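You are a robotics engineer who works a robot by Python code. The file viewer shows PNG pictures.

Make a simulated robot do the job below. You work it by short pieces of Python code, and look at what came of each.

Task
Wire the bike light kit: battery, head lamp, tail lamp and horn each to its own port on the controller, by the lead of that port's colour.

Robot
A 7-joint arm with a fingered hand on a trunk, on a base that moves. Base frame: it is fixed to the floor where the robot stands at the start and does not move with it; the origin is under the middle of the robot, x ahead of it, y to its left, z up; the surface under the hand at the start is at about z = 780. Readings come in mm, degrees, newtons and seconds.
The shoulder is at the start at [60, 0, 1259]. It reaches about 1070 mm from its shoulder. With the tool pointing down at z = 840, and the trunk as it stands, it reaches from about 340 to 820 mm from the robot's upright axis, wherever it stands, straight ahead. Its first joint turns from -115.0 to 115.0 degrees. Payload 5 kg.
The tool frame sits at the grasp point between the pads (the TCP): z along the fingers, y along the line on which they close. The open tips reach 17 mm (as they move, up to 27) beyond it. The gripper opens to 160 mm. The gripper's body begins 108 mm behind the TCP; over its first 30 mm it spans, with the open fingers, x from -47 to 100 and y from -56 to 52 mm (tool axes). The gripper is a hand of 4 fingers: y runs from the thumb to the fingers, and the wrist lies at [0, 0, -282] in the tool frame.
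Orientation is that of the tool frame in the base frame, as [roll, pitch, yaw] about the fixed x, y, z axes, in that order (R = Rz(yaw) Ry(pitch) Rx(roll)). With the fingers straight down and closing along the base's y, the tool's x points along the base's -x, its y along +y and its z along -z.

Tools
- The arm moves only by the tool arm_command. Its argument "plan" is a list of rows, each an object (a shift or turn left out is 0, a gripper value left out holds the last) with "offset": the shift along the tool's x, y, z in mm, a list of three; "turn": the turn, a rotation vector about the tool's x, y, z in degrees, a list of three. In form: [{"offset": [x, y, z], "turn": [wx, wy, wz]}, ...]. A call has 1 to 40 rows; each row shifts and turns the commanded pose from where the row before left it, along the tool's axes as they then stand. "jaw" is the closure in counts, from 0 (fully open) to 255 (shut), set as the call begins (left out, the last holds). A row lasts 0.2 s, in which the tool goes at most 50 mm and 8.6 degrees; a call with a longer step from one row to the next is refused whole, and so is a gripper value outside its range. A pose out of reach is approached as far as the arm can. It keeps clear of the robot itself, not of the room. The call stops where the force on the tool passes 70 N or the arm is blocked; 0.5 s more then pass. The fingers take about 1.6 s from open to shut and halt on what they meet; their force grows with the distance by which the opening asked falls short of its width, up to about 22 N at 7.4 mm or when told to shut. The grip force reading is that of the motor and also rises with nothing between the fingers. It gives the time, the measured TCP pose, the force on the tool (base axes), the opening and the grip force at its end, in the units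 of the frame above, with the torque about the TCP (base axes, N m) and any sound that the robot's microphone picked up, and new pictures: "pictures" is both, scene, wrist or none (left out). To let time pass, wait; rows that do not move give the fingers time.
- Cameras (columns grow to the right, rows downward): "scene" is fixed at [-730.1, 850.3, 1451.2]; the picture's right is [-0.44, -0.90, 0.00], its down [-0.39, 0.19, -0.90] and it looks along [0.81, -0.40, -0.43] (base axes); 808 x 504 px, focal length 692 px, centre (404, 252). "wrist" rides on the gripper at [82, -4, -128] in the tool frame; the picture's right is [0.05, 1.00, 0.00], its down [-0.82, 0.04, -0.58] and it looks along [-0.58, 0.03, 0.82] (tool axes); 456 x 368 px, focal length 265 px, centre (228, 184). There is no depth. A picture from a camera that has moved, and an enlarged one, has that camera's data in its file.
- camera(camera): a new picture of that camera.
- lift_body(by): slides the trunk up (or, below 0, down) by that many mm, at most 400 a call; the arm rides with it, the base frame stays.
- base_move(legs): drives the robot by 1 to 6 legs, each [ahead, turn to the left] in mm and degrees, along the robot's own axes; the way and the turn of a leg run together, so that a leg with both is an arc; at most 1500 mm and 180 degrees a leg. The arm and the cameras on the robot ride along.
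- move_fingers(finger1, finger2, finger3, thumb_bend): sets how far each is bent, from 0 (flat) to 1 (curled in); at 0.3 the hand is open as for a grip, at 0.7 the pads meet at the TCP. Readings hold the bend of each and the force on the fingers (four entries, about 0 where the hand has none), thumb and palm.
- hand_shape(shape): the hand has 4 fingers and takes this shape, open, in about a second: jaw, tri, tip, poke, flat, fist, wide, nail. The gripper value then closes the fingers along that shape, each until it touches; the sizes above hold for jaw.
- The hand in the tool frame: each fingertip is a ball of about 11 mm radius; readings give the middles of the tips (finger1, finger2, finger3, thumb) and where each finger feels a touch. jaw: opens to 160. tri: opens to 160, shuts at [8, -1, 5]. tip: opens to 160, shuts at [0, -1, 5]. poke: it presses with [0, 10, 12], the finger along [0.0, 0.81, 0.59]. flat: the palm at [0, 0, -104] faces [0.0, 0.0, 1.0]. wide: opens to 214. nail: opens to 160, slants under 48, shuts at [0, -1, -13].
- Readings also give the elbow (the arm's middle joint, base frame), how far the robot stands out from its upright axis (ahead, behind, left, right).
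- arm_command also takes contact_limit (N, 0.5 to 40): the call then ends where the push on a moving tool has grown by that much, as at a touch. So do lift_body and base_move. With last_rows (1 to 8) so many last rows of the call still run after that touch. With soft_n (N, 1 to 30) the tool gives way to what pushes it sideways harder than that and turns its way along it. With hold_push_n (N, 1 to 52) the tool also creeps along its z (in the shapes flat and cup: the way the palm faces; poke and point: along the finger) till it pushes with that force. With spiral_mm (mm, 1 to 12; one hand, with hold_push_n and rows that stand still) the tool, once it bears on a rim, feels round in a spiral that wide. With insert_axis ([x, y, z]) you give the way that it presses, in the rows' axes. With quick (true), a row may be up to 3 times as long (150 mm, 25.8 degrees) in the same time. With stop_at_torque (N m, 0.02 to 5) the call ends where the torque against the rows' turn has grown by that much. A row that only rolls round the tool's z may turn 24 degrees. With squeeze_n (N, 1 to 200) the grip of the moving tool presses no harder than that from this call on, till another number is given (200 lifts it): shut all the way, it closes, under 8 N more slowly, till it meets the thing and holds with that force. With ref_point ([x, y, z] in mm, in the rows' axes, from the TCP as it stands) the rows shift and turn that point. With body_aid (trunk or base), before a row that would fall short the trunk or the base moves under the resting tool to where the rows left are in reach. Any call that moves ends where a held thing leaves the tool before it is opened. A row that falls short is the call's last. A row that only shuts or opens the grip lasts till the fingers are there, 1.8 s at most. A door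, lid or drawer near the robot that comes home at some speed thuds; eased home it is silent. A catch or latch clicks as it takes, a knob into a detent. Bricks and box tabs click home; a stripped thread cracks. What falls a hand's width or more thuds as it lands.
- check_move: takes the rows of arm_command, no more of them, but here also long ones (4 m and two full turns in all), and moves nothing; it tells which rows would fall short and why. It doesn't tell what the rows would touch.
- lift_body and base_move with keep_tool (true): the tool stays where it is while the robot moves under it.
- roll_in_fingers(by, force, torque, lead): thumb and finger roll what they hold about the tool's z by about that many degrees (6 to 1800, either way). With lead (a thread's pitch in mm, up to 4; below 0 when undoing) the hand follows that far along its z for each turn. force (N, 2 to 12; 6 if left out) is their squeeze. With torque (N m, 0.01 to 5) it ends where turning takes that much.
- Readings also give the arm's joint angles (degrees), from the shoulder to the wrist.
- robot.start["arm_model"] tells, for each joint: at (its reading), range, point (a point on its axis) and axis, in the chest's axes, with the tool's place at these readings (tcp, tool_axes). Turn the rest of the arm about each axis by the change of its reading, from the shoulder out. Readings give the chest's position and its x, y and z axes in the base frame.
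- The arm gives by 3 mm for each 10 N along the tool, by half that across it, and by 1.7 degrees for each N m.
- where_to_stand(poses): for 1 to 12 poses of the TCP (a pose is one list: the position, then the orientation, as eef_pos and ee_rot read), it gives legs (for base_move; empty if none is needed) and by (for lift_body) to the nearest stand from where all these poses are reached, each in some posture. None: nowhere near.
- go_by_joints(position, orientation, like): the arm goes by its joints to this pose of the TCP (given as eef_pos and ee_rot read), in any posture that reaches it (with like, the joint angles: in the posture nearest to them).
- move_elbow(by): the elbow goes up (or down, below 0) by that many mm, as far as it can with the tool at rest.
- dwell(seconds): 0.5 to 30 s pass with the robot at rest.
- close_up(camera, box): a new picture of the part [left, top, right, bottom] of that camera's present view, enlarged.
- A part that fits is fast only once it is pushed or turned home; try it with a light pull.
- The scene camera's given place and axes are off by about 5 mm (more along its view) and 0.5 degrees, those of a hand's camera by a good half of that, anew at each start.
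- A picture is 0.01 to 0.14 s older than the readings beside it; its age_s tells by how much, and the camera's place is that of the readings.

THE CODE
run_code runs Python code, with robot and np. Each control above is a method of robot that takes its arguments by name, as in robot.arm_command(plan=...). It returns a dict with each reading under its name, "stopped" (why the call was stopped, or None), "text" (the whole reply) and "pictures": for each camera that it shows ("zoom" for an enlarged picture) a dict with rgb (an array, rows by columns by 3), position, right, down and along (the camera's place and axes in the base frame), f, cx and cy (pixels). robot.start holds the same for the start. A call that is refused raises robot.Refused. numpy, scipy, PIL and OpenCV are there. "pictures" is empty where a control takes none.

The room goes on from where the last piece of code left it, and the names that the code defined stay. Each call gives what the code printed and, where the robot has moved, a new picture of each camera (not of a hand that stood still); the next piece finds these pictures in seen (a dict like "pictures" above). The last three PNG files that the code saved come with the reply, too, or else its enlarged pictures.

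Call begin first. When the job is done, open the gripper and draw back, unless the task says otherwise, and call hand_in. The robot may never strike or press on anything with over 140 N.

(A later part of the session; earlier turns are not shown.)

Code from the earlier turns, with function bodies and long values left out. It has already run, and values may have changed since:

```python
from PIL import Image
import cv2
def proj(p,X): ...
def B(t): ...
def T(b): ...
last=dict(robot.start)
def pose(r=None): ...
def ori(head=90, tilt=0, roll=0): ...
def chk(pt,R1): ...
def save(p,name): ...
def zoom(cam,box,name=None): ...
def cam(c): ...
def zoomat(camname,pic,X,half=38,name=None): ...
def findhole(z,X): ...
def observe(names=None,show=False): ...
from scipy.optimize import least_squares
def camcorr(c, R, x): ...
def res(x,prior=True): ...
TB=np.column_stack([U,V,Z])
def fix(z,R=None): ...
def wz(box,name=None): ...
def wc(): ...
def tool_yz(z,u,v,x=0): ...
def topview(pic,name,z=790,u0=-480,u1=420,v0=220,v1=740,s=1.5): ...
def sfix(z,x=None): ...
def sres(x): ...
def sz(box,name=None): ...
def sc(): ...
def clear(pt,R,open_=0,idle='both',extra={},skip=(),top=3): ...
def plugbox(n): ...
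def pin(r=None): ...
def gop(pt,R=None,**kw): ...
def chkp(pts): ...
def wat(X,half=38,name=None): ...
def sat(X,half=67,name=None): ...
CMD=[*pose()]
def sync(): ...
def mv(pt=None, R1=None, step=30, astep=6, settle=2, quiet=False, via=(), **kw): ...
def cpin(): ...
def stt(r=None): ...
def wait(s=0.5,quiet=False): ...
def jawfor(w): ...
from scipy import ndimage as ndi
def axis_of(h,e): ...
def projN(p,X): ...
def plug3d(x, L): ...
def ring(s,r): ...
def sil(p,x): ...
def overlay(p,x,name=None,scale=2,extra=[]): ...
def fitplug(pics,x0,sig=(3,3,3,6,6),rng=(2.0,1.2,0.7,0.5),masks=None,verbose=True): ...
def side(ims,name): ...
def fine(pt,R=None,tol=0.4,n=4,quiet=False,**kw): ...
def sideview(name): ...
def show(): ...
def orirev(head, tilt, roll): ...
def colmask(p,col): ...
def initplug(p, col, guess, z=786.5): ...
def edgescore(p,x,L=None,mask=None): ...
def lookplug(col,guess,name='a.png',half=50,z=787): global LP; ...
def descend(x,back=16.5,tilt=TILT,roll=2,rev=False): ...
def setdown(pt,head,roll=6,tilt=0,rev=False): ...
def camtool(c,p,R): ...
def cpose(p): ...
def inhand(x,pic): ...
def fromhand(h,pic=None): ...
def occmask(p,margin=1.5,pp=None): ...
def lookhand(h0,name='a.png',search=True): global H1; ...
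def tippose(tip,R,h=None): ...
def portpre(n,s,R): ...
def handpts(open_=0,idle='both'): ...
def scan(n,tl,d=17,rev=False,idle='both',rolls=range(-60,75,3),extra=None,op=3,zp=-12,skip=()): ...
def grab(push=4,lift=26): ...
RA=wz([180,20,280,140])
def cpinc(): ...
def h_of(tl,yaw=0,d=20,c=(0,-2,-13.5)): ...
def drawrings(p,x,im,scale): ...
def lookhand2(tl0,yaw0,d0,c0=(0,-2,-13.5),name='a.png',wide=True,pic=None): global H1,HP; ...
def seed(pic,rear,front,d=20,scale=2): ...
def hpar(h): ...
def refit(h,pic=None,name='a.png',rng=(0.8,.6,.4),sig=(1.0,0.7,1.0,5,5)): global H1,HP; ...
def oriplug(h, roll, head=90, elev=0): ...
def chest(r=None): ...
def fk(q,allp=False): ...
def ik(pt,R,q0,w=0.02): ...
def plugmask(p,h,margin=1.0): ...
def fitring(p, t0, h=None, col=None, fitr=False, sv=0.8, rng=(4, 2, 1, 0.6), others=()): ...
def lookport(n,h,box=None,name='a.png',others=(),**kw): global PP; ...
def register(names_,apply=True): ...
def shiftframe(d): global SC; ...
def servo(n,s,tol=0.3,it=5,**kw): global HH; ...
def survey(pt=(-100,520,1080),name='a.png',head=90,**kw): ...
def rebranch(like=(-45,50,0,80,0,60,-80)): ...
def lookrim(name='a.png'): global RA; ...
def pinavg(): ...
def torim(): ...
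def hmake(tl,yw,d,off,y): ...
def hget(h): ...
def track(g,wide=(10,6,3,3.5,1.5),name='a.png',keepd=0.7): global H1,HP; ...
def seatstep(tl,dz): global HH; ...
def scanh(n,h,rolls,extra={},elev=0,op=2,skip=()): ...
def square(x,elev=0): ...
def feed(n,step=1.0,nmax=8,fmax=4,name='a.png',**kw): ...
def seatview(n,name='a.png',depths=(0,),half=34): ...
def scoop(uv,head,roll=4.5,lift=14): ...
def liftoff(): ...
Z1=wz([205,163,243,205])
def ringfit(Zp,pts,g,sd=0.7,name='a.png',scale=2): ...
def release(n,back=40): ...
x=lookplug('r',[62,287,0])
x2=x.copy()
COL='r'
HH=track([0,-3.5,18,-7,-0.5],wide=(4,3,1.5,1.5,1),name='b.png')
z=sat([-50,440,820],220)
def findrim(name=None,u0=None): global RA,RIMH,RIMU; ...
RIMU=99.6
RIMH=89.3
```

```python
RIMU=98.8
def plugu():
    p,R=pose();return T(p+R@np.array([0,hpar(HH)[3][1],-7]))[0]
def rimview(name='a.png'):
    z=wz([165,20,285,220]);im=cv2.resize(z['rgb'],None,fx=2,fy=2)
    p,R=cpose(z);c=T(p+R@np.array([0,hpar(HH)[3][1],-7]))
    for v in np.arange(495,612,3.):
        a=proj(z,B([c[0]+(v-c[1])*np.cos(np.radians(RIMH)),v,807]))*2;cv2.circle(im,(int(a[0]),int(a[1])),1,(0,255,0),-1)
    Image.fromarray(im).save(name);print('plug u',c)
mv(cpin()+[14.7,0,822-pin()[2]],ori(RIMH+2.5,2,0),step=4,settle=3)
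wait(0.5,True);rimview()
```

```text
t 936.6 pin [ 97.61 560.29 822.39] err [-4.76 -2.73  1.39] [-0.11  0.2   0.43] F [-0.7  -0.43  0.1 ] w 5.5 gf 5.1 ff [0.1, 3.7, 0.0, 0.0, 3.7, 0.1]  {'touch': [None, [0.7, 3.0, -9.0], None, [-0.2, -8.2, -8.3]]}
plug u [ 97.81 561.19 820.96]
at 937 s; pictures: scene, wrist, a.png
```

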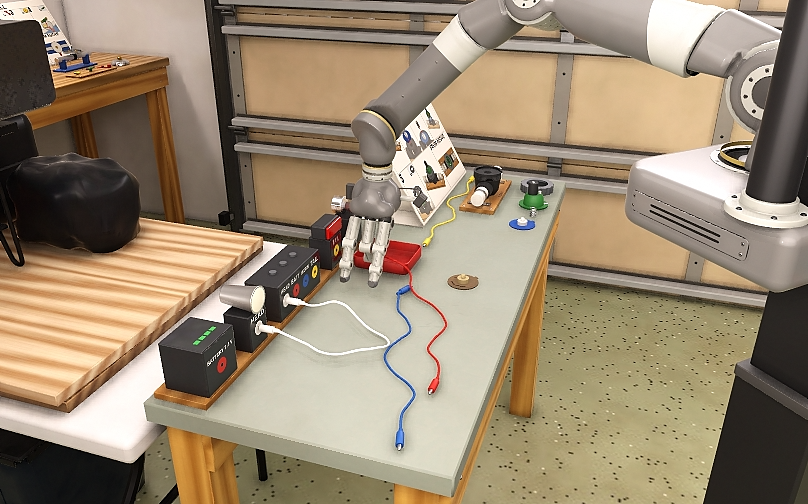

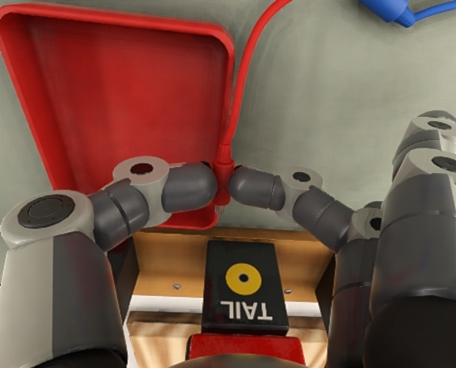

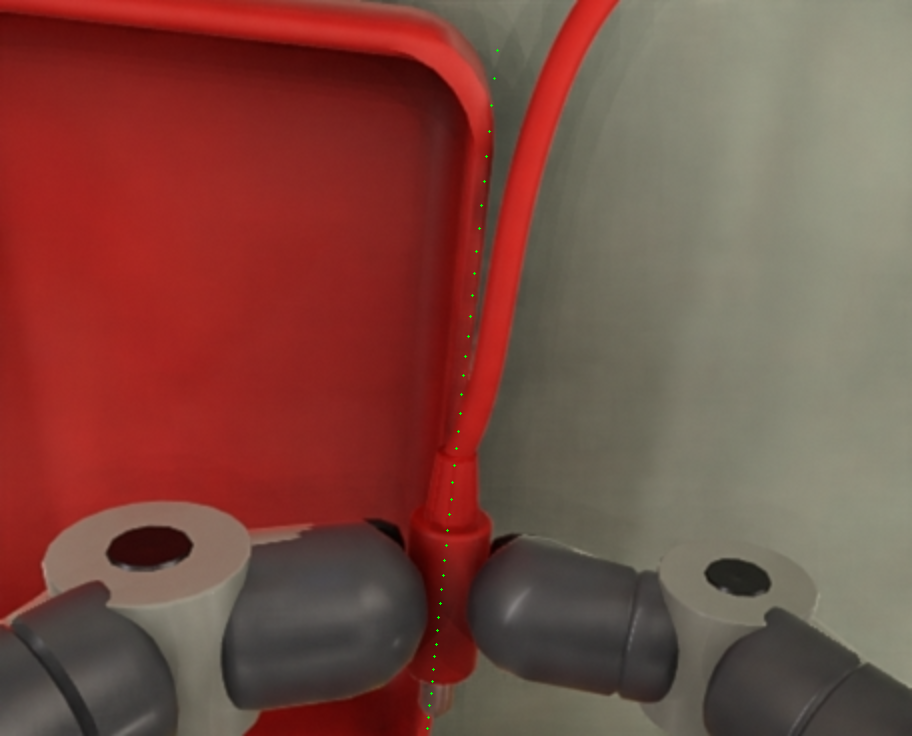

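```python
EX={'cwp':plugbox('cw'),'dwp':plugbox('dw')}
for tl in (36,42):
    print('tilt',tl);scanh('cr',hmake(tl,0,16,-1,-1),(33,36,39,42),extra=EX)
r=mv(cpin()+[0.8,0,-14],step=1,contact_limit=2.5,settle=0);show();print(pinavg());rimview('b.png')
PIN=np.array([-0.5,-1.5,-13.5]);RH=RIMH+2
def tiltstep(tl,dz,name=None):
    mv(cpin()+[0,0,dz],ori(RH,tl,min(7,tl/5)),step=0.7,astep=2,settle=3,quiet=True)
    print('tl',tl,'F',T(last['mean force']),'w',last['grip_width'],'pin',pinavg(),'cmd',cpin(),'touch',last.get('touch'))
    if name:
        z=wz([183,140,267,222]);im=cv2.resize(z['rgb'],None,fx=2,fy=2,interpolation=cv2.INTER_CUBIC);Image.fromarray((255*(im/255.)**0.75).astype(np.uint8)).save(name)
mv(squeeze_n=2,quiet=True)
tiltstep(12,-3)
tiltstep(22,-1.3,'a.png')
```

```text
tilt 36
33 [(4.9, 'ctl', 'th'), (5.1, 'ctl', 'f2'), (5.4, 'cwp', 'f2'), (7.7, 'ctl', 'f3')]
36 [(4.9, 'ctl', 'th'), (5.1, 'ctl', 'f2'), (6.6, 'board', 'th'), (6.9, 'cwp', 'f2')]
39 [(4.9, 'ctl', 'th'), (5.1, 'board', 'th'), (5.1, 'ctl', 'f2'), (8.2, 'cwp', 'f2')]
42 [(3.8, 'board', 'th'), (4.9, 'ctl', 'th'), (5.1, 'ctl', 'f2'), (9.5, 'cwp', 'f2')]
tilt 42
33 [(4.9, 'ctl', 'f2'), (4.9, 'ctl', 'th'), (5.1, 'cwp', 'f2'), (8.1, 'board', 'th')]
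36 [(4.9, 'ctl', 'f2'), (4.9, 'ctl', 'th'), (6.6, 'board', 'th'), (6.6, 'cwp', 'f2')]
39 [(4.9, 'ctl', 'f2'), (4.9, 'ctl', 'th'), (5.2, 'board', 'th'), (8.1, 'cwp', 'f2')]
42 [(3.9, 'board', 'th'), (4.9, 'ctl', 'f2'), (4.9, 'ctl', 'th'), (9.3, 'cwp', 'f2')]
t 940.0 pin [100.92 561.39 814.99] err [0. 0. 0.] [0. 0. 0.] F [-0.02  1.41  0.7 ] w 6.1 gf 5.0 ff [0.0, 4.7, 0.1, 0.0, 4.8, 0.1] STOP: stopped in row 12: the force on the tool changed by as much as was asked; the commanded pose now lies on the row's line, as far along as the tool got {'touch': [None, [0.5, 2.6, -9.0], None, [0.0, -7.9, -9.1]]}
nail [[30.3, 105.1, 0.2], [0.5, 10.4, -12.7], [-29.9, 101.4, 2.1], [-0.1, -16.3, -13.8]] w 6.1 gf 5.0 [0.0, 4.7, 0.1, 0.0, 4.8, 0.1] [None, [0.5, 2.6, -9.0], None, [0.0, -7.9, -9.1]]
[100.45 561.63 813.99]
plug u [ 99.19 561.84 813.  ]
tl 12 F [ 0.44 -0.36  3.71] w 6.5 pin [ 99.66 561.51 819.93] cmd [100.94 561.67 818.5 ] touch [None, [0.9, 3.2, -10.8], None, [0.9, -7.4, -9.7]]
tl 22 F [ 0.85 -0.55  4.82] w 7.1 pin [100.24 561.35 818.91] cmd [100.94 561.67 817.2 ] touch [None, [1.1, 4.6, -9.2], None, [0.9, -7.6, -11.4]]
at 945 s; pictures: scene, wrist, b.png, a.png
```

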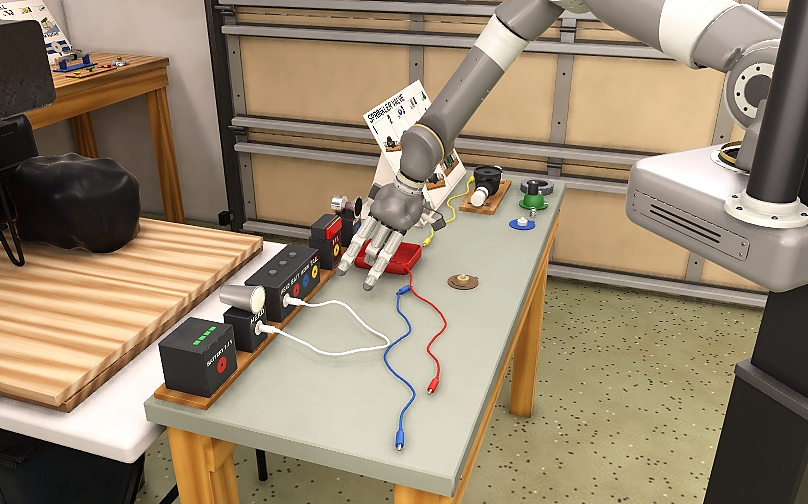

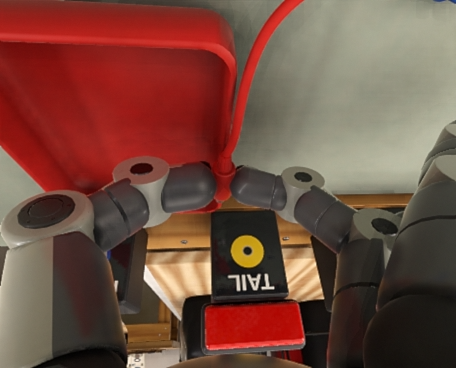

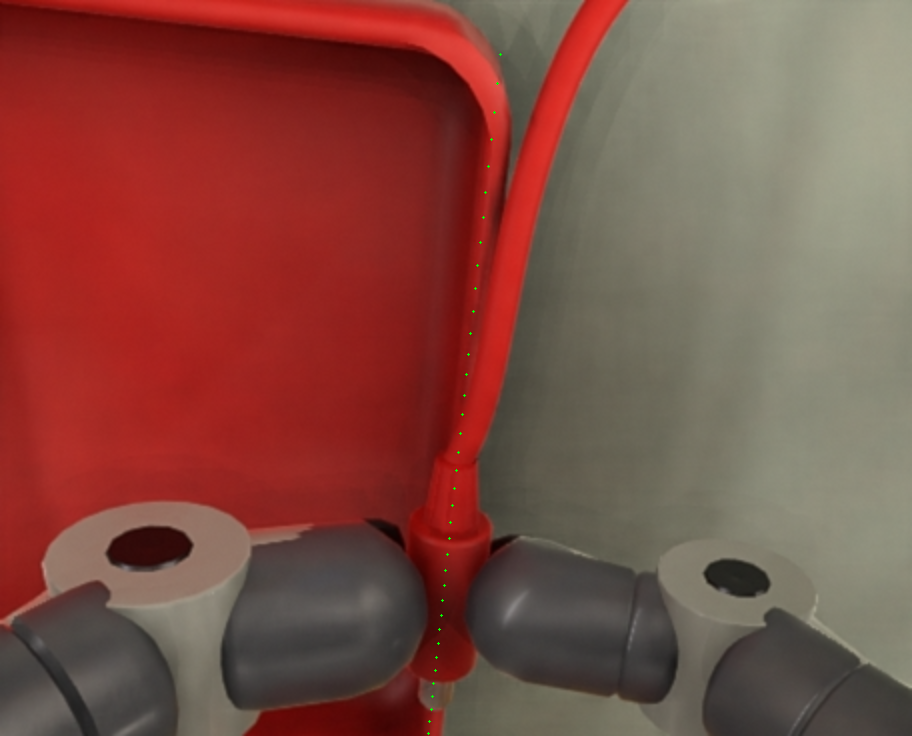

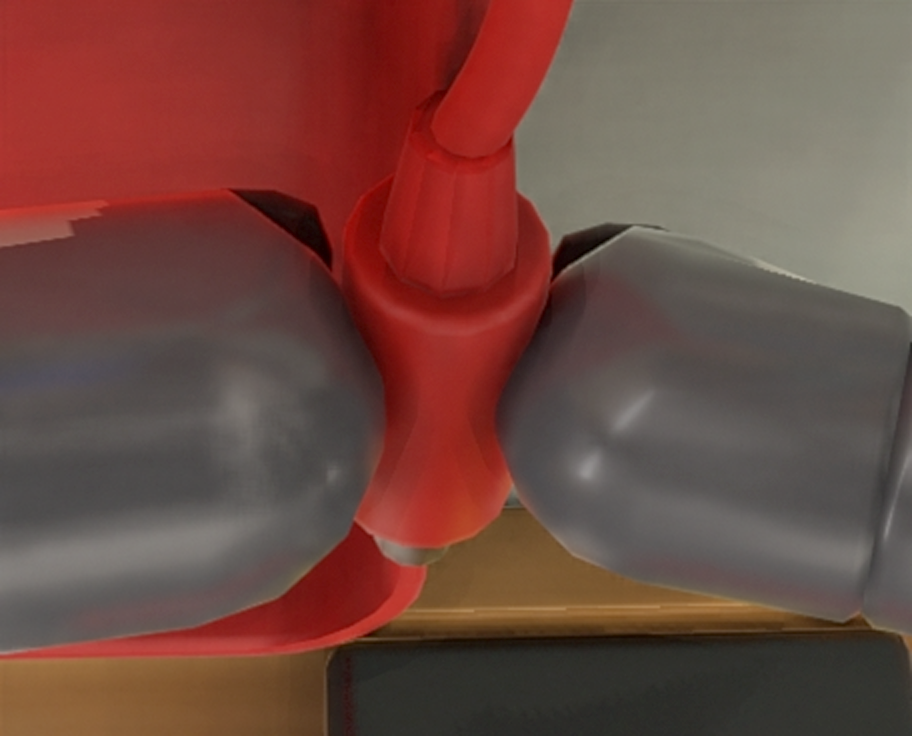

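```python
tiltstep(31,-0.8,'b.png')
tiltstep(39,-0.8,'a.png')
show()
```

```text
tl 31 F [ 0.18 -1.77  6.48] w 7.5 pin [100.69 561.91 818.  ] cmd [100.94 561.67 816.4 ] touch [None, [0.8, 4.8, -11.3], None, [0.5, -7.2, -11.8]]
tl 39 F [0.23 0.24 4.68] w 7.0 pin [ 99.88 561.46 817.82] cmd [100.94 561.67 815.6 ] touch [None, [0.6, 4.9, -10.9], None, [0.5, -6.6, -11.5]]
nail [[29.3, 116.0, -7.5], [-0.1, 13.1, -12.1], [-29.5, 115.9, -7.1], [-0.6, -18.5, -14.6]] w 7.0 gf 2.4 [0.0, 4.1, 0.0, 0.0, 3.8, 0.0] [None, [0.6, 4.9, -10.9], None, [0.5, -6.6, -11.5]]
at 948 s; pictures: scene, wrist, b.png, a.png
```

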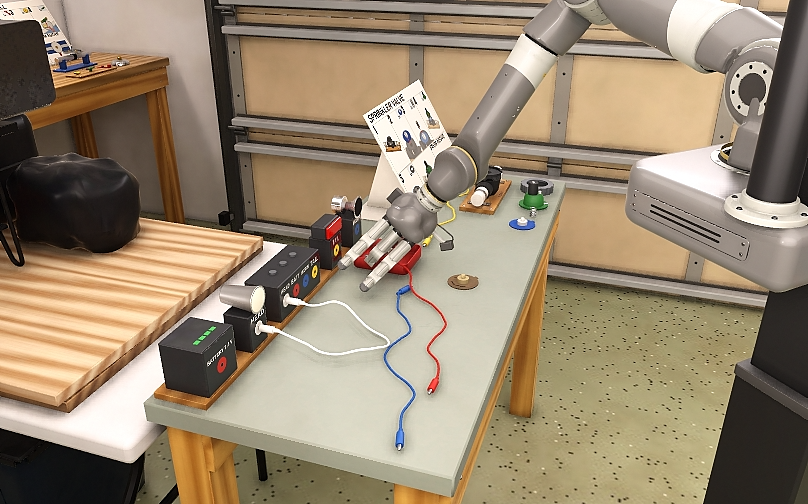

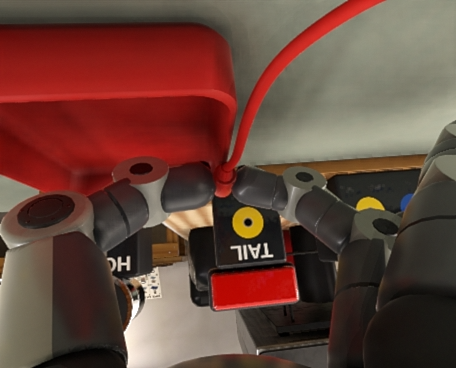

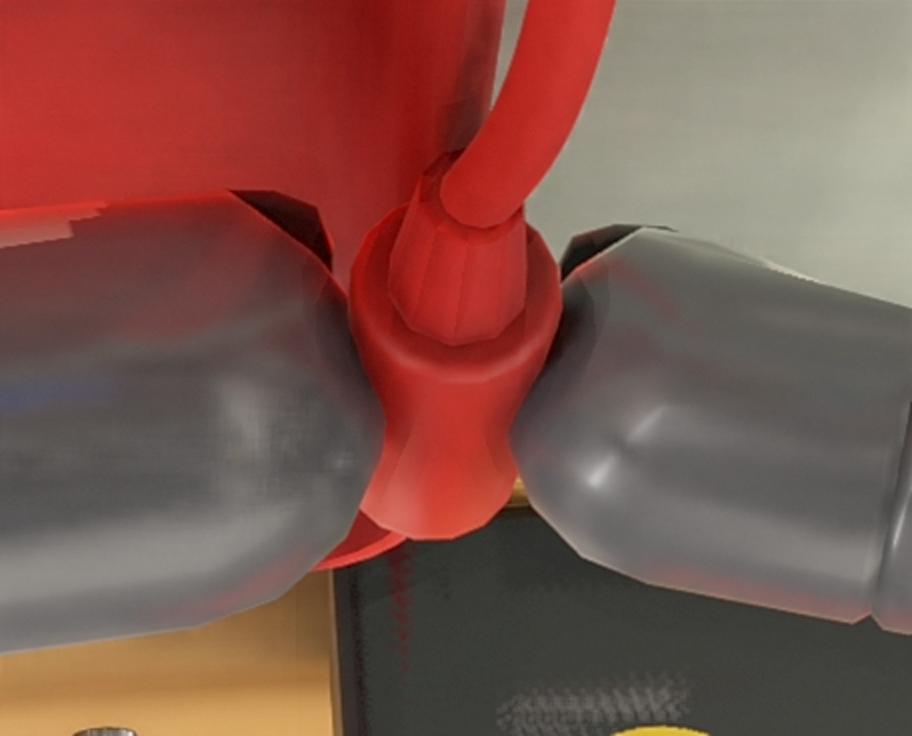

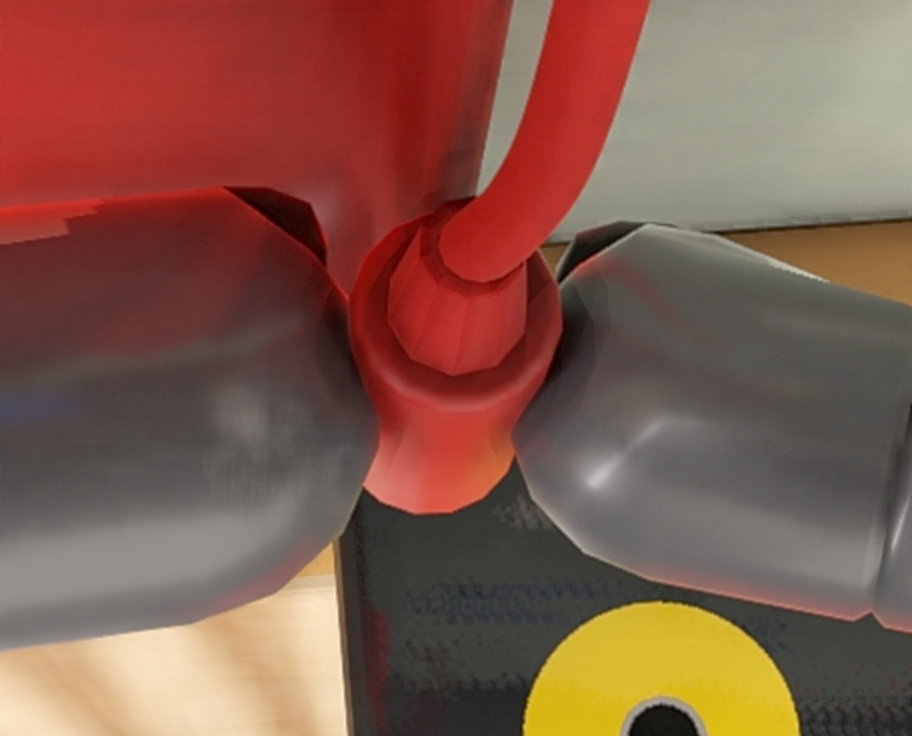

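```python
tiltstep(42,-1.3,'a.png')
show()
```

```text
tl 42 F [ 0.23 -0.24  6.58] w 7.3 pin [ 99.69 562.42 816.62] cmd [100.94 561.67 814.3 ] touch [None, [0.9, 5.2, -11.8], None, [1.3, -6.7, -13.7]]
nail [[29.3, 116.0, -7.5], [-0.1, 13.1, -12.1], [-29.5, 115.9, -7.1], [-0.6, -18.5, -14.6]] w 7.3 gf 2.4 [0.1, 4.7, 0.1, 0.0, 4.3, 0.1] [None, [0.9, 5.2, -11.8], None, [1.3, -6.7, -13.7]]
at 949 s; pictures: scene, wrist, a.png
```

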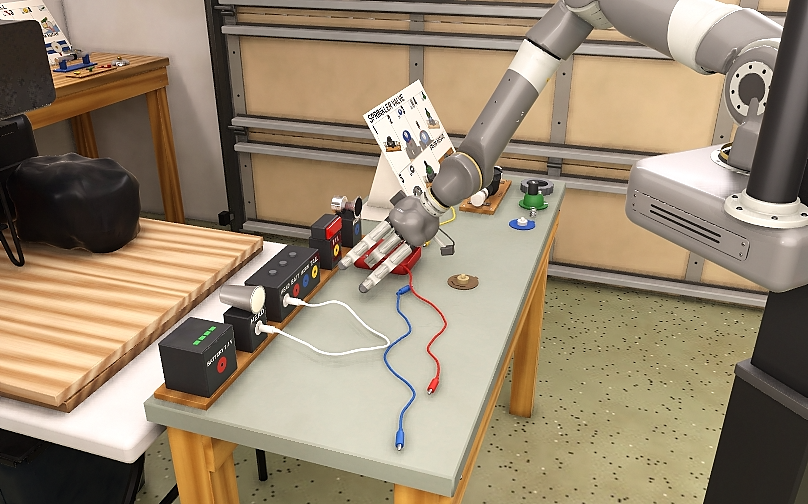

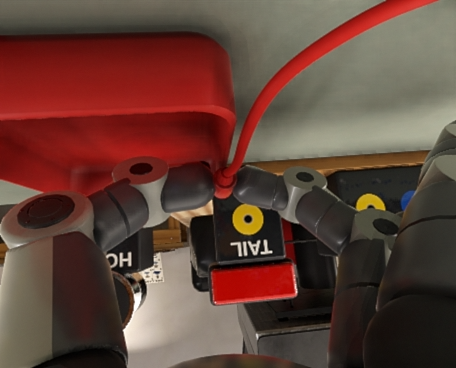

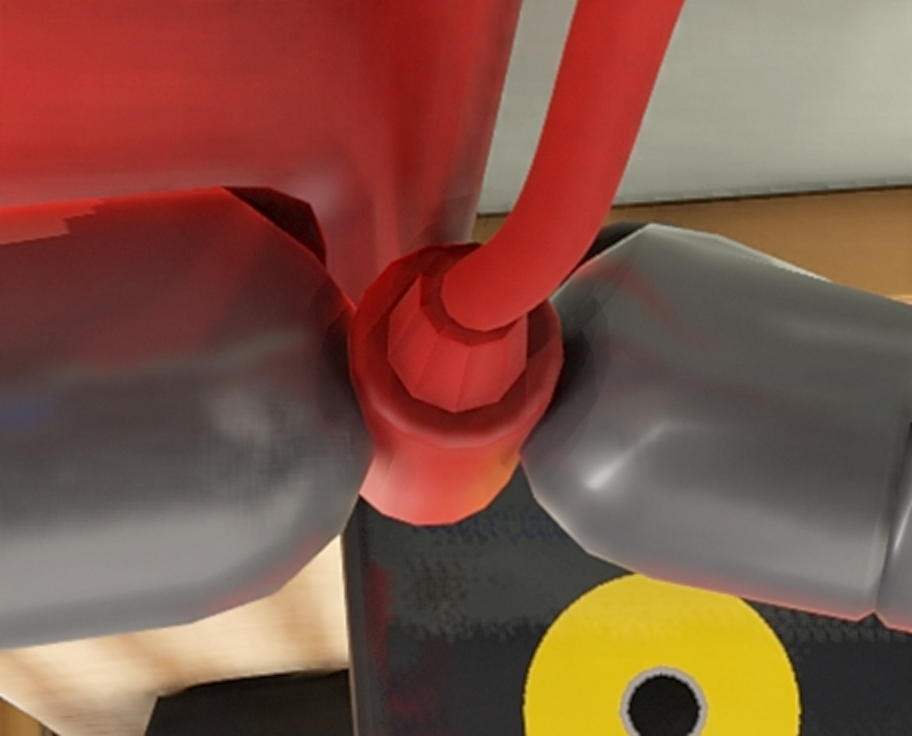

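```python
liftoff()
mv(cpin()+[-40,-10,25],step=8,quiet=True);wait(0.5,True);show()
def zplug(name='a.png',g=0.6):
    global Z1
    Z1=wz([205,163,243,205])
    im=cv2.resize(Z1['rgb'],None,fx=2,fy=2,interpolation=cv2.INTER_CUBIC)
    Image.fromarray((255*(im/255.)**g).astype(np.uint8)).save(name)
HH=track([41,-2.5,18,-1.5,-0.3],wide=(4,3,0.5,1.5,1),keepd=0.4,name='b.png')
zplug()
```

```text
nail [[30.5, 108.1, -1.8], [-0.4, 13.2, -10.9], [-29.5, 108.7, -1.7], [-0.6, -18.5, -14.6]] w 6.1 gf 3.3 [0.1, 4.3, 0.0, 0.1, 4.2, 0.1] [None, [1.0, 4.1, -11.5], None, [0.8, -6.9, -12.3]]
nail [[29.8, 109.7, -4.0], [-0.4, 13.2, -10.9], [-29.8, 110.0, -3.7], [-0.6, -18.5, -14.6]] w 6.1 gf 3.3 [0.1, 4.2, 0.1, 0.0, 4.1, 0.0] [None, [0.2, 4.4, -10.3], None, [1.7, -6.9, -12.3]]
nail [[30.4, 102.8, -0.5], [-0.4, 13.2, -10.9], [-30.2, 103.8, -0.3], [-0.6, -18.5, -14.6]] w 6.1 gf 4.6 [0.0, 4.7, 0.1, 0.0, 4.8, 0.0] [None, [1.2, 3.1, -11.6], None, [1.1, -7.1, -12.4]]
nail [[30.6, 94.9, 4.5], [0.7, 12.2, -11.9], [-29.5, 94.8, 4.0], [0.5, -17.3, -13.9]] w 5.5 gf 9.9 [0.1, 8.4, 0.0, 0.1, 8.4, 0.1] [None, [0.8, 3.9, -11.4], None, [0.6, -6.6, -12.3]]
nail [[30.6, 94.9, 4.5], [0.7, 12.2, -11.9], [-29.5, 94.8, 4.0], [0.5, -17.3, -13.9]] w 5.6 gf 9.4 [0.0, 8.8, 0.1, 0.0, 9.0, 0.0] [None, [1.4, 3.5, -11.1], None, [1.6, -6.5, -11.7]]
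   tilt 39.7 yaw -4.1 d 19.0 off -1.5 y -0.4 tip [-21.94  -2.4    5.51]
at 957 s; pictures: scene, wrist, b.png, a.png
```

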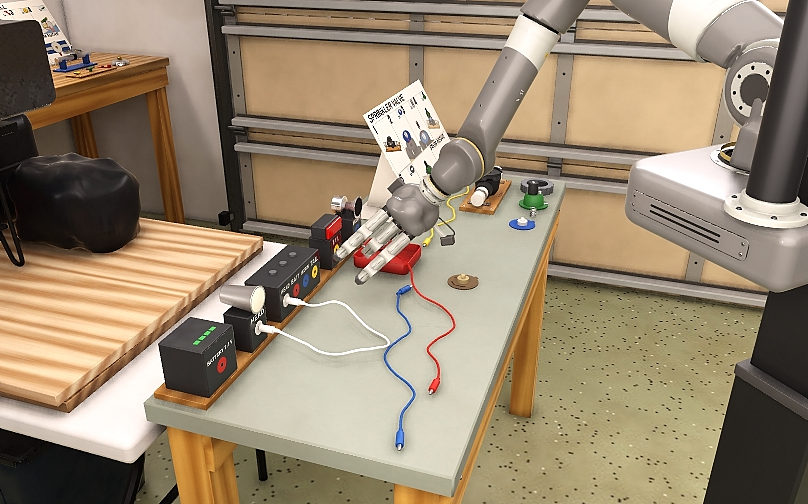

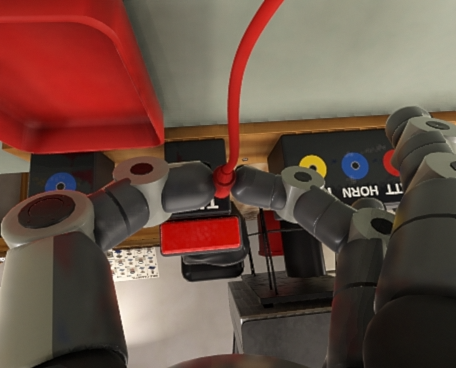

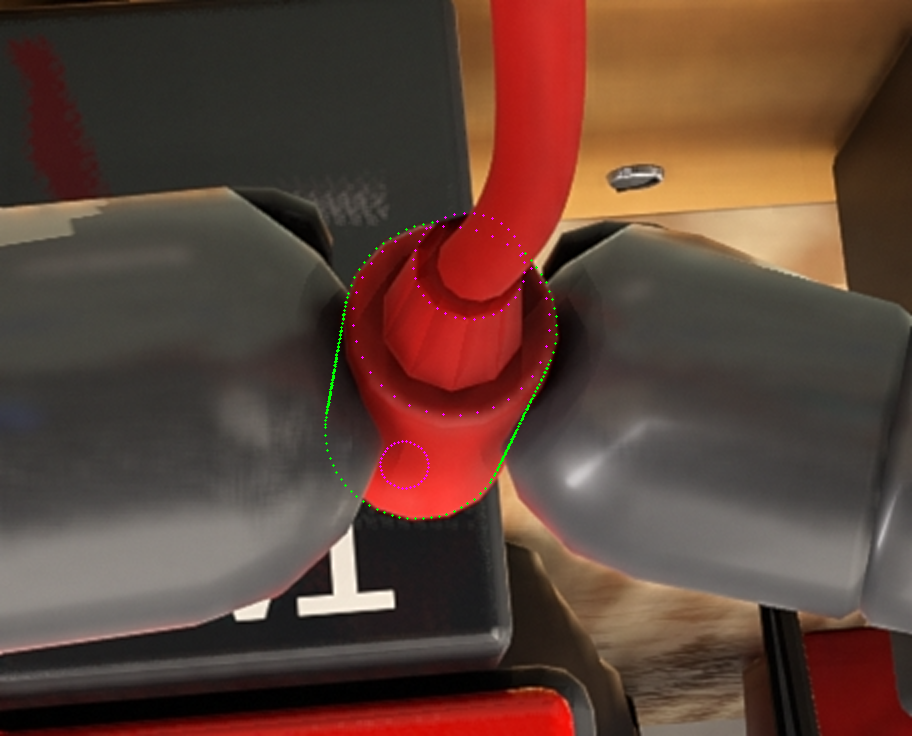

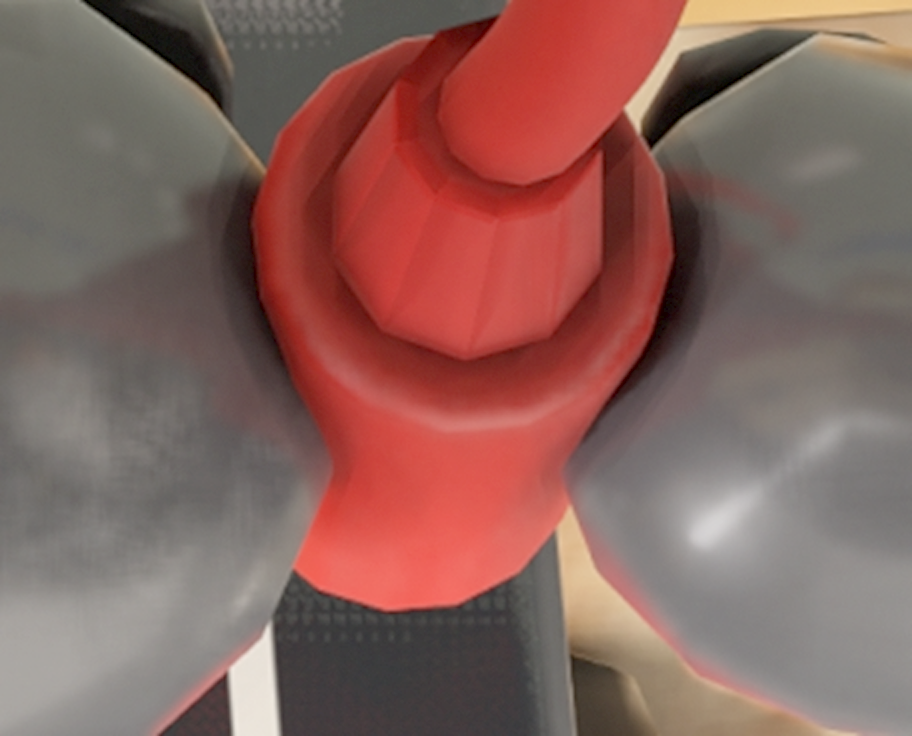

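```python
pts={(-35.8,2.95):[(397,80),(398,143),(436,196),(497,218),(560,203),(602,152),(437,33)],
     (-26,4.1):[(334,178),(334,260),(381,331),(466,358),(551,338),(601,270)],
     (-25,6.1):[(252,220),(277,138),(333,73),(405,38),(664,172),(674,250),(657,320),(261,297)],
     (-0.6,6.1):[(295,571),(320,591),(388,611),(457,605),(520,571),(561,520)]}
h1=ringfit(Z1,pts,hget(HH),sd=1.5,name='b.png')
HH=h1
scanh('cr',HH,(33,36,39,42),extra=EX)
RI=oriplug(HH,37)
pre=portpre('cr',45,RI)+[0,0,6]
r=chkp([([40,540,900],CMD[1]),([pre[0],540,890],RI),(pre,RI),(portpre('cr',-12,RI),RI)])
```

```text
tilt 39.9 yaw -3.6 d 17.7 off -1.1 y -0.3 tip [-21.14  -2.06   4.47] res [-0.03 -0.09 -0.07 -0.08 -0.07 -0.08 -0.14 -0.05 -0.04  0.1  -0.01  0.09 -0.04  0.1   0.   -0.01  0.01  0.04  0.    0.03  0.21 -0.11  0.   -0.
  0.02  0.   -0.01]
33 [(5.5, 'ctl', 'th'), (5.5, 'cwp', 'f2'), (7.1, 'board', 'th'), (7.7, 'ctl', 'f2')]
36 [(5.5, 'board', 'th'), (5.5, 'ctl', 'th'), (7.0, 'cwp', 'f2'), (7.7, 'ctl', 'f2')]
39 [(4.0, 'board', 'th'), (5.5, 'ctl', 'th'), (7.7, 'ctl', 'f2'), (8.4, 'cwp', 'f2')]
42 [(2.7, 'board', 'th'), (5.5, 'ctl', 'th'), (7.7, 'ctl', 'f2'), (9.7, 'cwp', 'f2')]
5 every row is in reach
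at 957 s; pictures: scene, wrist, b.png
```

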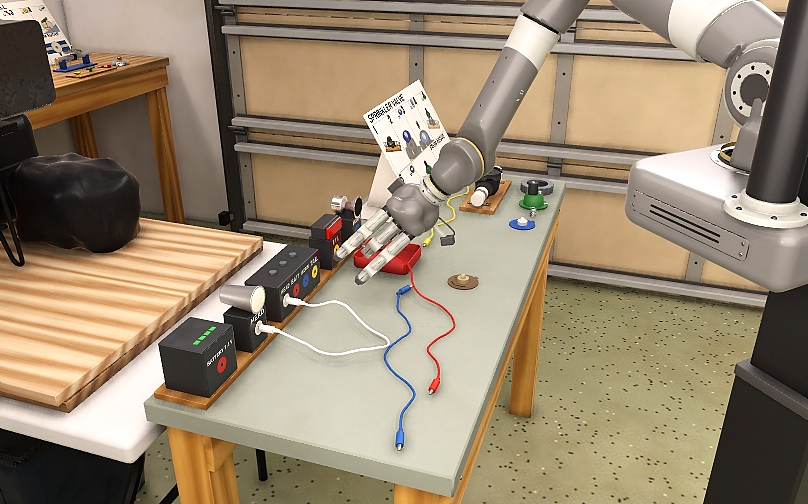

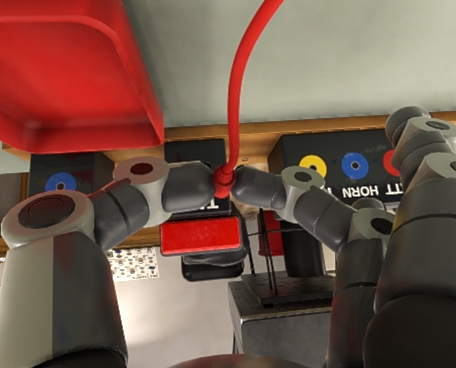

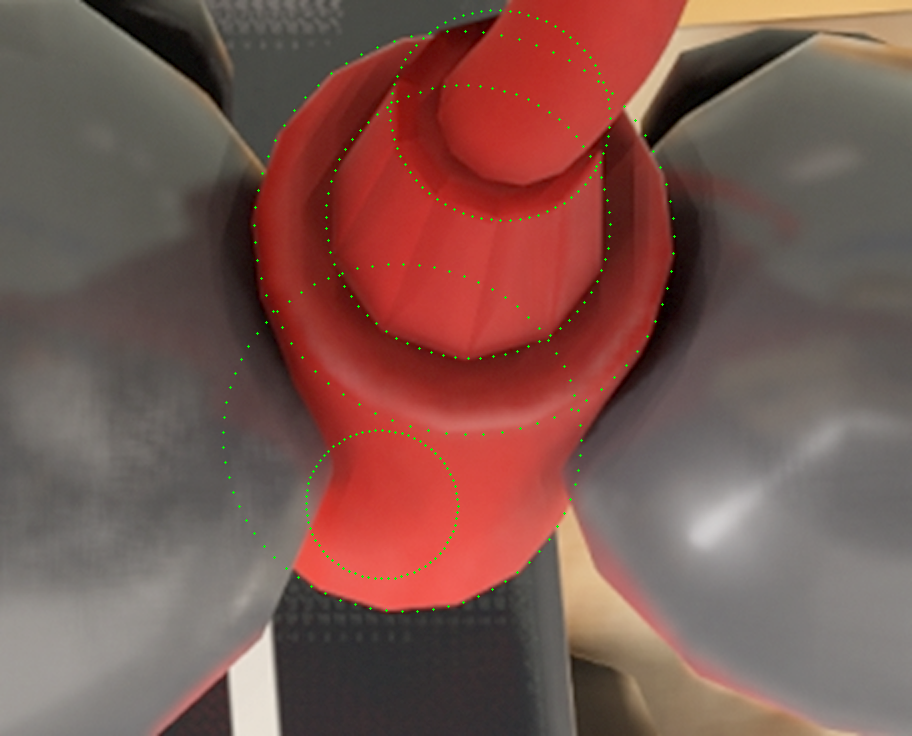

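```python
RI=oriplug(HH,35)
pre=portpre('cr',45,RI)+[0,0,6]
mv([pre[0],545,890],RI,via=[([40,540,900],None)],step=12,astep=4)
mv(pre,RI,via=[([pre[0],550,845],RI)],step=8,contact_limit=3)
wait(0.5,True)
KW=dict(others=[(40.1,0,.15),(80.3,0,.1)],box=[110,160,280,297])
e,t,x=lookport('cr',HH,sv=2.5,name='a.png',**KW)
z=sat([-130,500,820],200);Image.fromarray(z['rgb']).save('b.png')
```

```text
t 961.3 pin [-106.35  545.31  889.82] err [-2.04  0.36 -0.11] [0.38 0.1  0.  ] F [ 0.01 -0.71  0.  ] w 5.6 gf 10.9 ff [0.0, 9.2, 0.1, 0.0, 9.3, 0.0]  {'touch': [None, [1.1, 3.9, -11.2], None, [1.9, -6.7, -11.9]]}
t 964.7 pin [-104.57  566.11  835.67] err [-0.3  -1.17 -0.72] [0.48 0.33 0.07] F [-0.06 -1.06  0.7 ] w 5.6 gf 11.6 ff [0.0, 9.3, 0.0, 0.0, 9.4, 0.1]  {'touch': [None, [0.9, 4.2, -10.9], None, [1.1, -7.0, -11.8]]}
ring [-107.15  641.11  832.09   12.69] n 301 tip [-107.22  593.8   837.06] head 90.0 elev 0.4 ring-tip [ 0.08 47.31 -4.96]
at 968 s; pictures: scene, wrist, a.png, b.png
```

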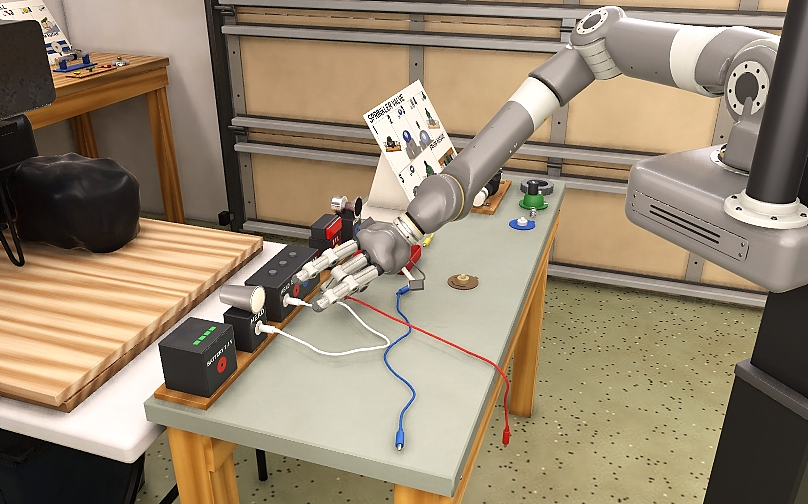

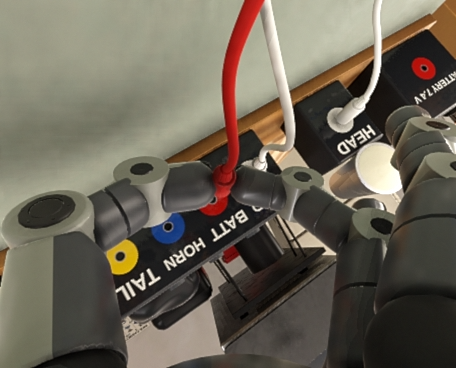

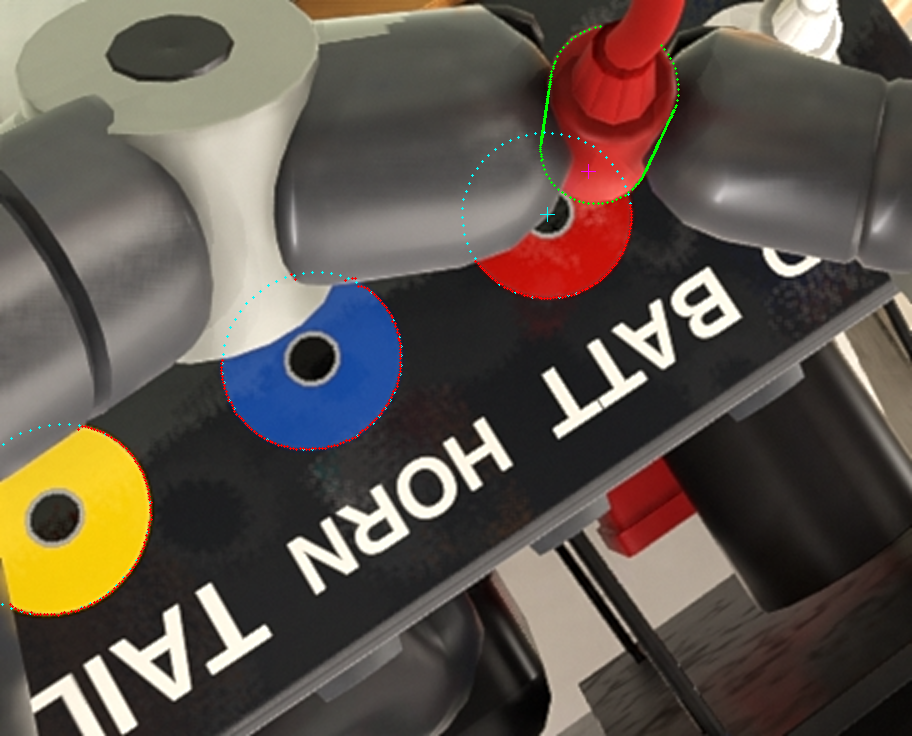

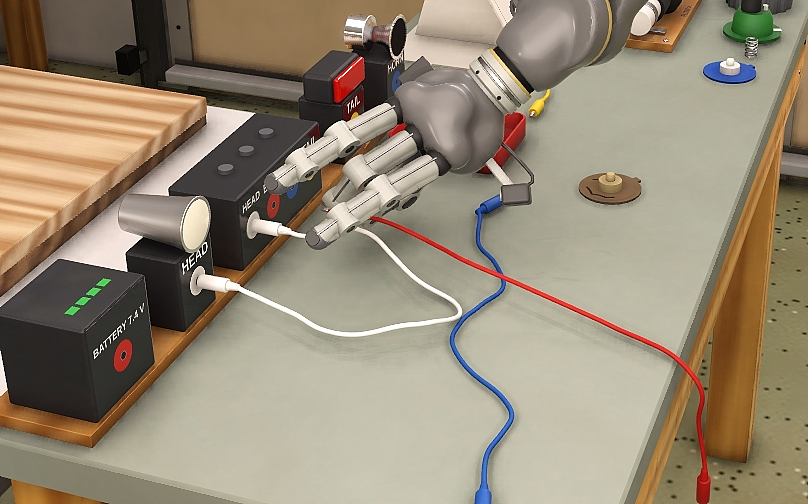

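```python
mv(cpin()+e-[0,20,0],step=4,contact_limit=3,settle=3)
e,t,x=lookport('cr',HH,sv=2.5,name=None,**KW)
mv(cpin()+e-[0,8,0],step=2,contact_limit=3,settle=3)
e,t,x=lookport('cr',HH,sv=2.5,name='b.png',**KW)
square(x)
e=servo('cr',2.5,tol=0.35,name='a.png',**KW)
z=seatview('cr',name='c.png',depths=(0,12))
```

```text
t 972.5 pin [-105.73  595.45  831.92] err [-1.49  0.85  0.45] [0.38 0.1  0.  ] F [-0.15  0.56 -1.7 ] w 5.6 gf 11.0 ff [0.0, 9.3, 0.1, 0.0, 9.5, 0.0]  {'touch': [None, [1.2, 3.8, -11.2], None, [1.0, -7.1, -11.2]]}
ring [-106.11  640.71  831.61   12.69] n 273 tip [-106.57  622.23  832.35] head 90.0 elev 0.4 ring-tip [ 0.46 18.48 -0.74]
t 975.2 pin [-104.62  605.    830.3 ] err [-0.86 -0.07 -0.41] [0.51 0.14 0.06] F [-0.63 -0.79  0.1 ] w 5.6 gf 11.2 ff [0.2, 9.3, 0.0, 0.1, 9.4, 0.0]  {'touch': [None, [1.0, 3.9, -10.8], None, [1.3, -7.8, -12.4]]}
ring [-106.67  640.92  830.24   12.68] n 255 tip [-106.01  632.81  829.78] head 90.0 elev 0.3 ring-tip [-0.65  8.1   0.46]
ring [-106.73  641.09  831.6    12.69] n 257 tip [-106.06  632.91  830.72] head 90.1 elev -0.1 ring-tip [-0.67  8.18  0.88]
ring [-106.63  640.77  831.96   12.69] n 211 tip [-107.11  637.85  833.03] head 90.0 elev -0.0 ring-tip [ 0.48  2.93 -1.07]
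ring [-106.8   641.79  832.34   12.69] n 231 tip [-106.01  639.29  832.03] head 90.1 elev -0.0 ring-tip [-0.79  2.5   0.31]
ring [-106.77  641.89  832.29   12.69] n 229 tip [-105.95  639.37  832.03] head 90.1 elev -0.0 ring-tip [-0.82  2.52  0.26]
ring [-106.86  640.53  831.06   12.69] n 215 tip [-107.41  638.67  831.58] head 90.0 elev -0.1 ring-tip [ 0.54  1.86 -0.52]
at 986 s; pictures: scene, wrist, b.png, a.png, c.png
```

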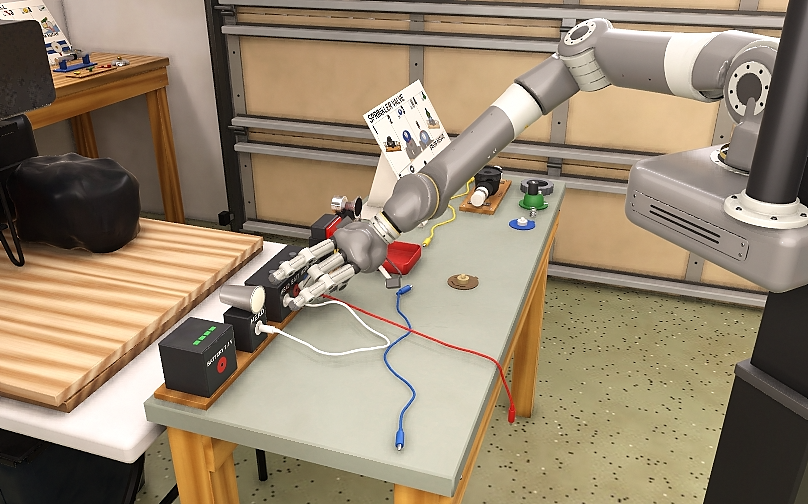

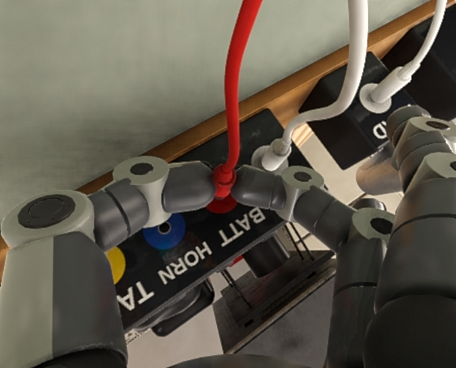

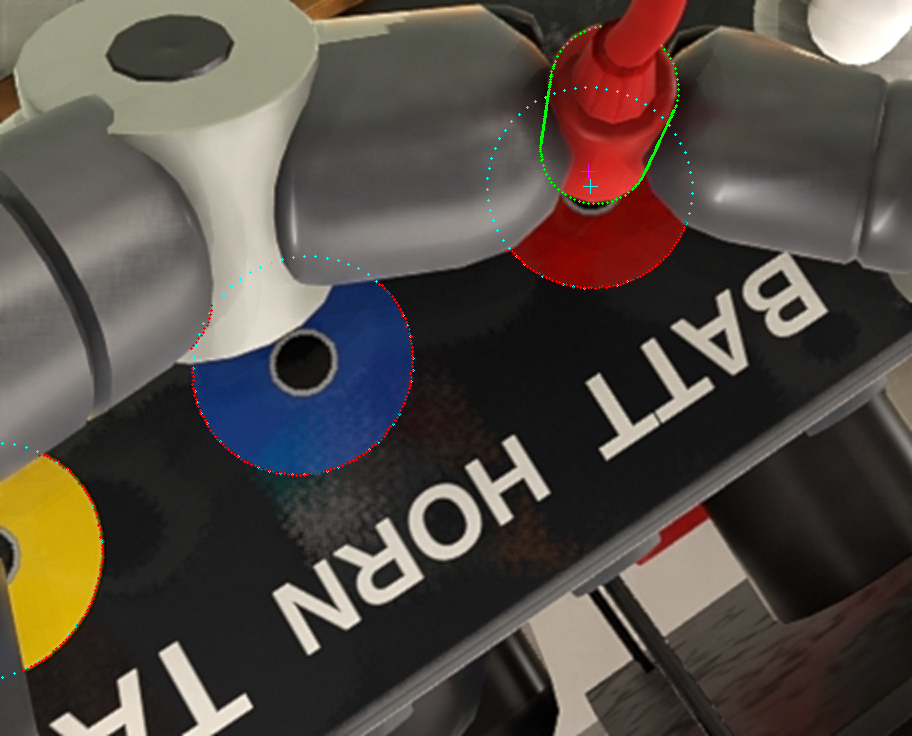

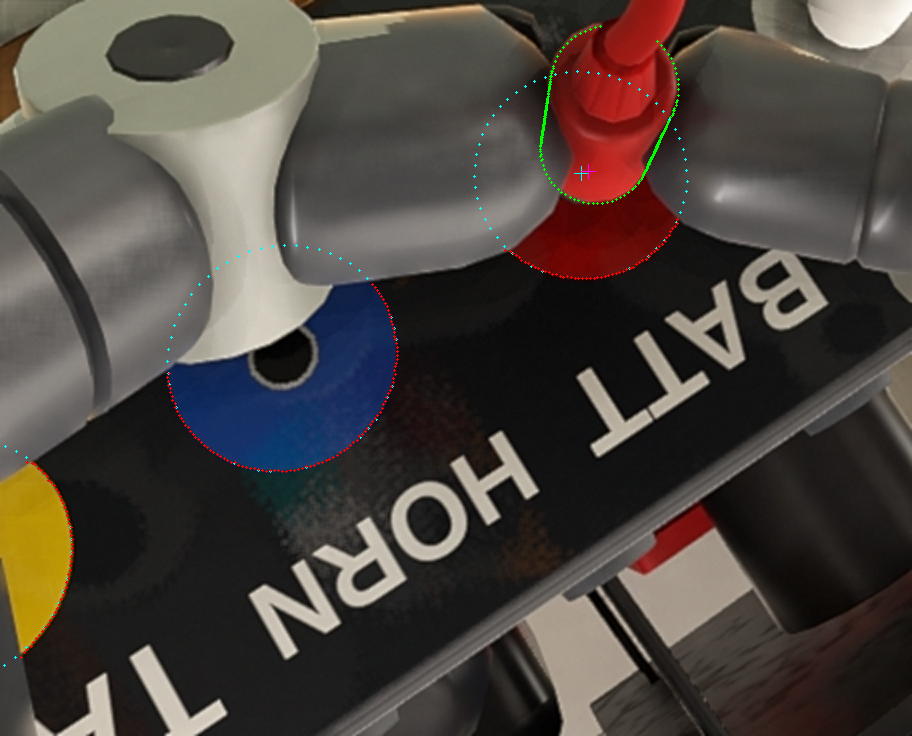

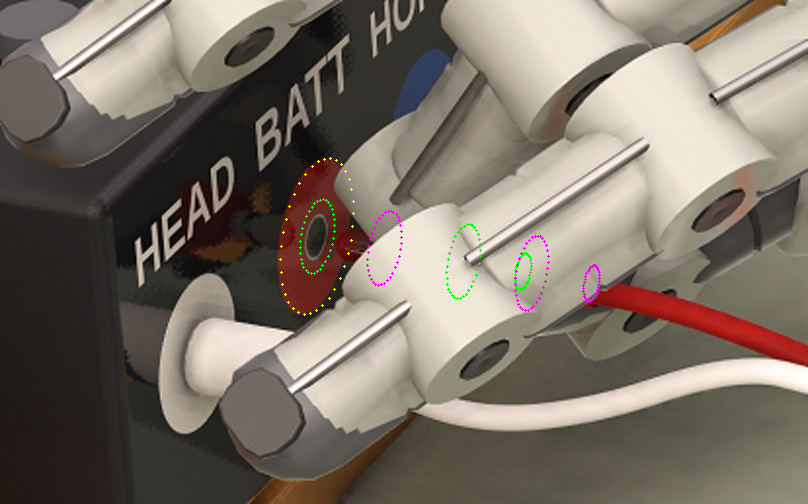

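```python
mv(cpin()+[0.3,1.0,-0.3],step=1,settle=3,quiet=True)
feed('cr',step=1.0,nmax=8,fmax=4,name='a.png',**KW)
z=seatview('cr',name='b.png',depths=(0,5))
```

```text
ring [-107.34  640.21  831.78   12.69] n 226 tip [-106.69  639.04  831.41] head 90.0 elev -0.0 ring-tip [-0.65  1.17  0.38]
   F [ 0.17 -0.21 -0.43] ff [0.0, 9.2, 0.0, 0.0, 9.4, 0.1] w 5.6 [None, [1.0, 4.3, -10.5], None, [1.1, -7.1, -12.0]] []
ring [-106.31  641.62  831.78   12.68] n 231 tip [-106.99  641.88  830.44] head 90.0 elev -0.0 ring-tip [ 0.68 -0.26  1.34]
   F [-0.04 -0.57  0.02] ff [0.0, 9.1, 0.0, 0.1, 9.4, 0.0] w 5.6 [None, [1.0, 3.7, -11.0], None, [1.4, -6.7, -12.2]] []
ring [-106.96  641.38  831.6    12.68] n 227 tip [-107.99  642.49  830.1 ] head 90.0 elev -0.1 ring-tip [ 1.02 -1.11  1.5 ]
   F [ 0.23 -0.48  0.13] ff [0.0, 9.2, 0.1, 0.0, 9.3, 0.0] w 5.6 [None, [1.1, 4.0, -10.9], None, [0.6, -6.8, -12.3]] []
ring [-106.13  639.73  831.33   12.68] n 208 tip [-106.72  642.28  830.67] head 89.9 elev -0.0 ring-tip [ 0.59 -2.56  0.66]
   F [-0.66 -1.48 -0.08] ff [0.0, 9.5, 0.0, 0.1, 9.4, 0.0] w 5.6 [None, [0.8, 4.1, -11.5], None, [0.4, -6.8, -12.2]] []
ring [-106.12  639.75  831.33   12.68] n 208 tip [-106.72  642.29  830.68] head 89.9 elev 0.0 ring-tip [ 0.59 -2.54  0.65]
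   F [-0.05 -2.13  0.11] ff [0.1, 9.8, 0.0, 0.0, 10.1, 0.1] w 5.6 [None, [1.5, 4.3, -10.3], None, [1.6, -6.3, -11.5]] []
ring [-106.9   641.9   831.01   12.69] n 204 tip [-107.4   645.38  829.73] head 90.0 elev -0.1 ring-tip [ 0.5  -3.48  1.27]
   F [ 0.49 -2.83 -0.79] ff [0.0, 18.8, 0.0, 0.0, 20.0, 0.0] w 5.2 [None, [1.0, 4.2, -12.3], None, [-0.9, -7.0, -11.6]] []
ring [-106.92  641.91  831.06   12.68] n 205 tip [-107.18  645.6   830.05] head 90.0 elev -0.2 ring-tip [ 0.26 -3.7   1.01]
   F [-0.3  -2.49 -1.11] ff [0.1, 19.1, 0.0, 0.1, 20.1, 0.1] w 5.2 [None, [0.4, 4.1, -11.4], None, [-0.1, -6.4, -10.7]] []
ring [-105.89  641.3   830.96   12.69] n 199 tip [-106.29  645.76  830.04] head 90.1 elev -0.2 ring-tip [ 0.4  -4.46  0.92]
   F [ 1.23 -3.95 -1.73] ff [0.1, 18.9, 0.0, 0.0, 21.2, 0.0] w 5.2 [None, [0.5, 4.5, -11.6], None, [-0.9, -7.1, -11.5]] []
at 999 s; pictures: scene, wrist, a.png, b.png
```

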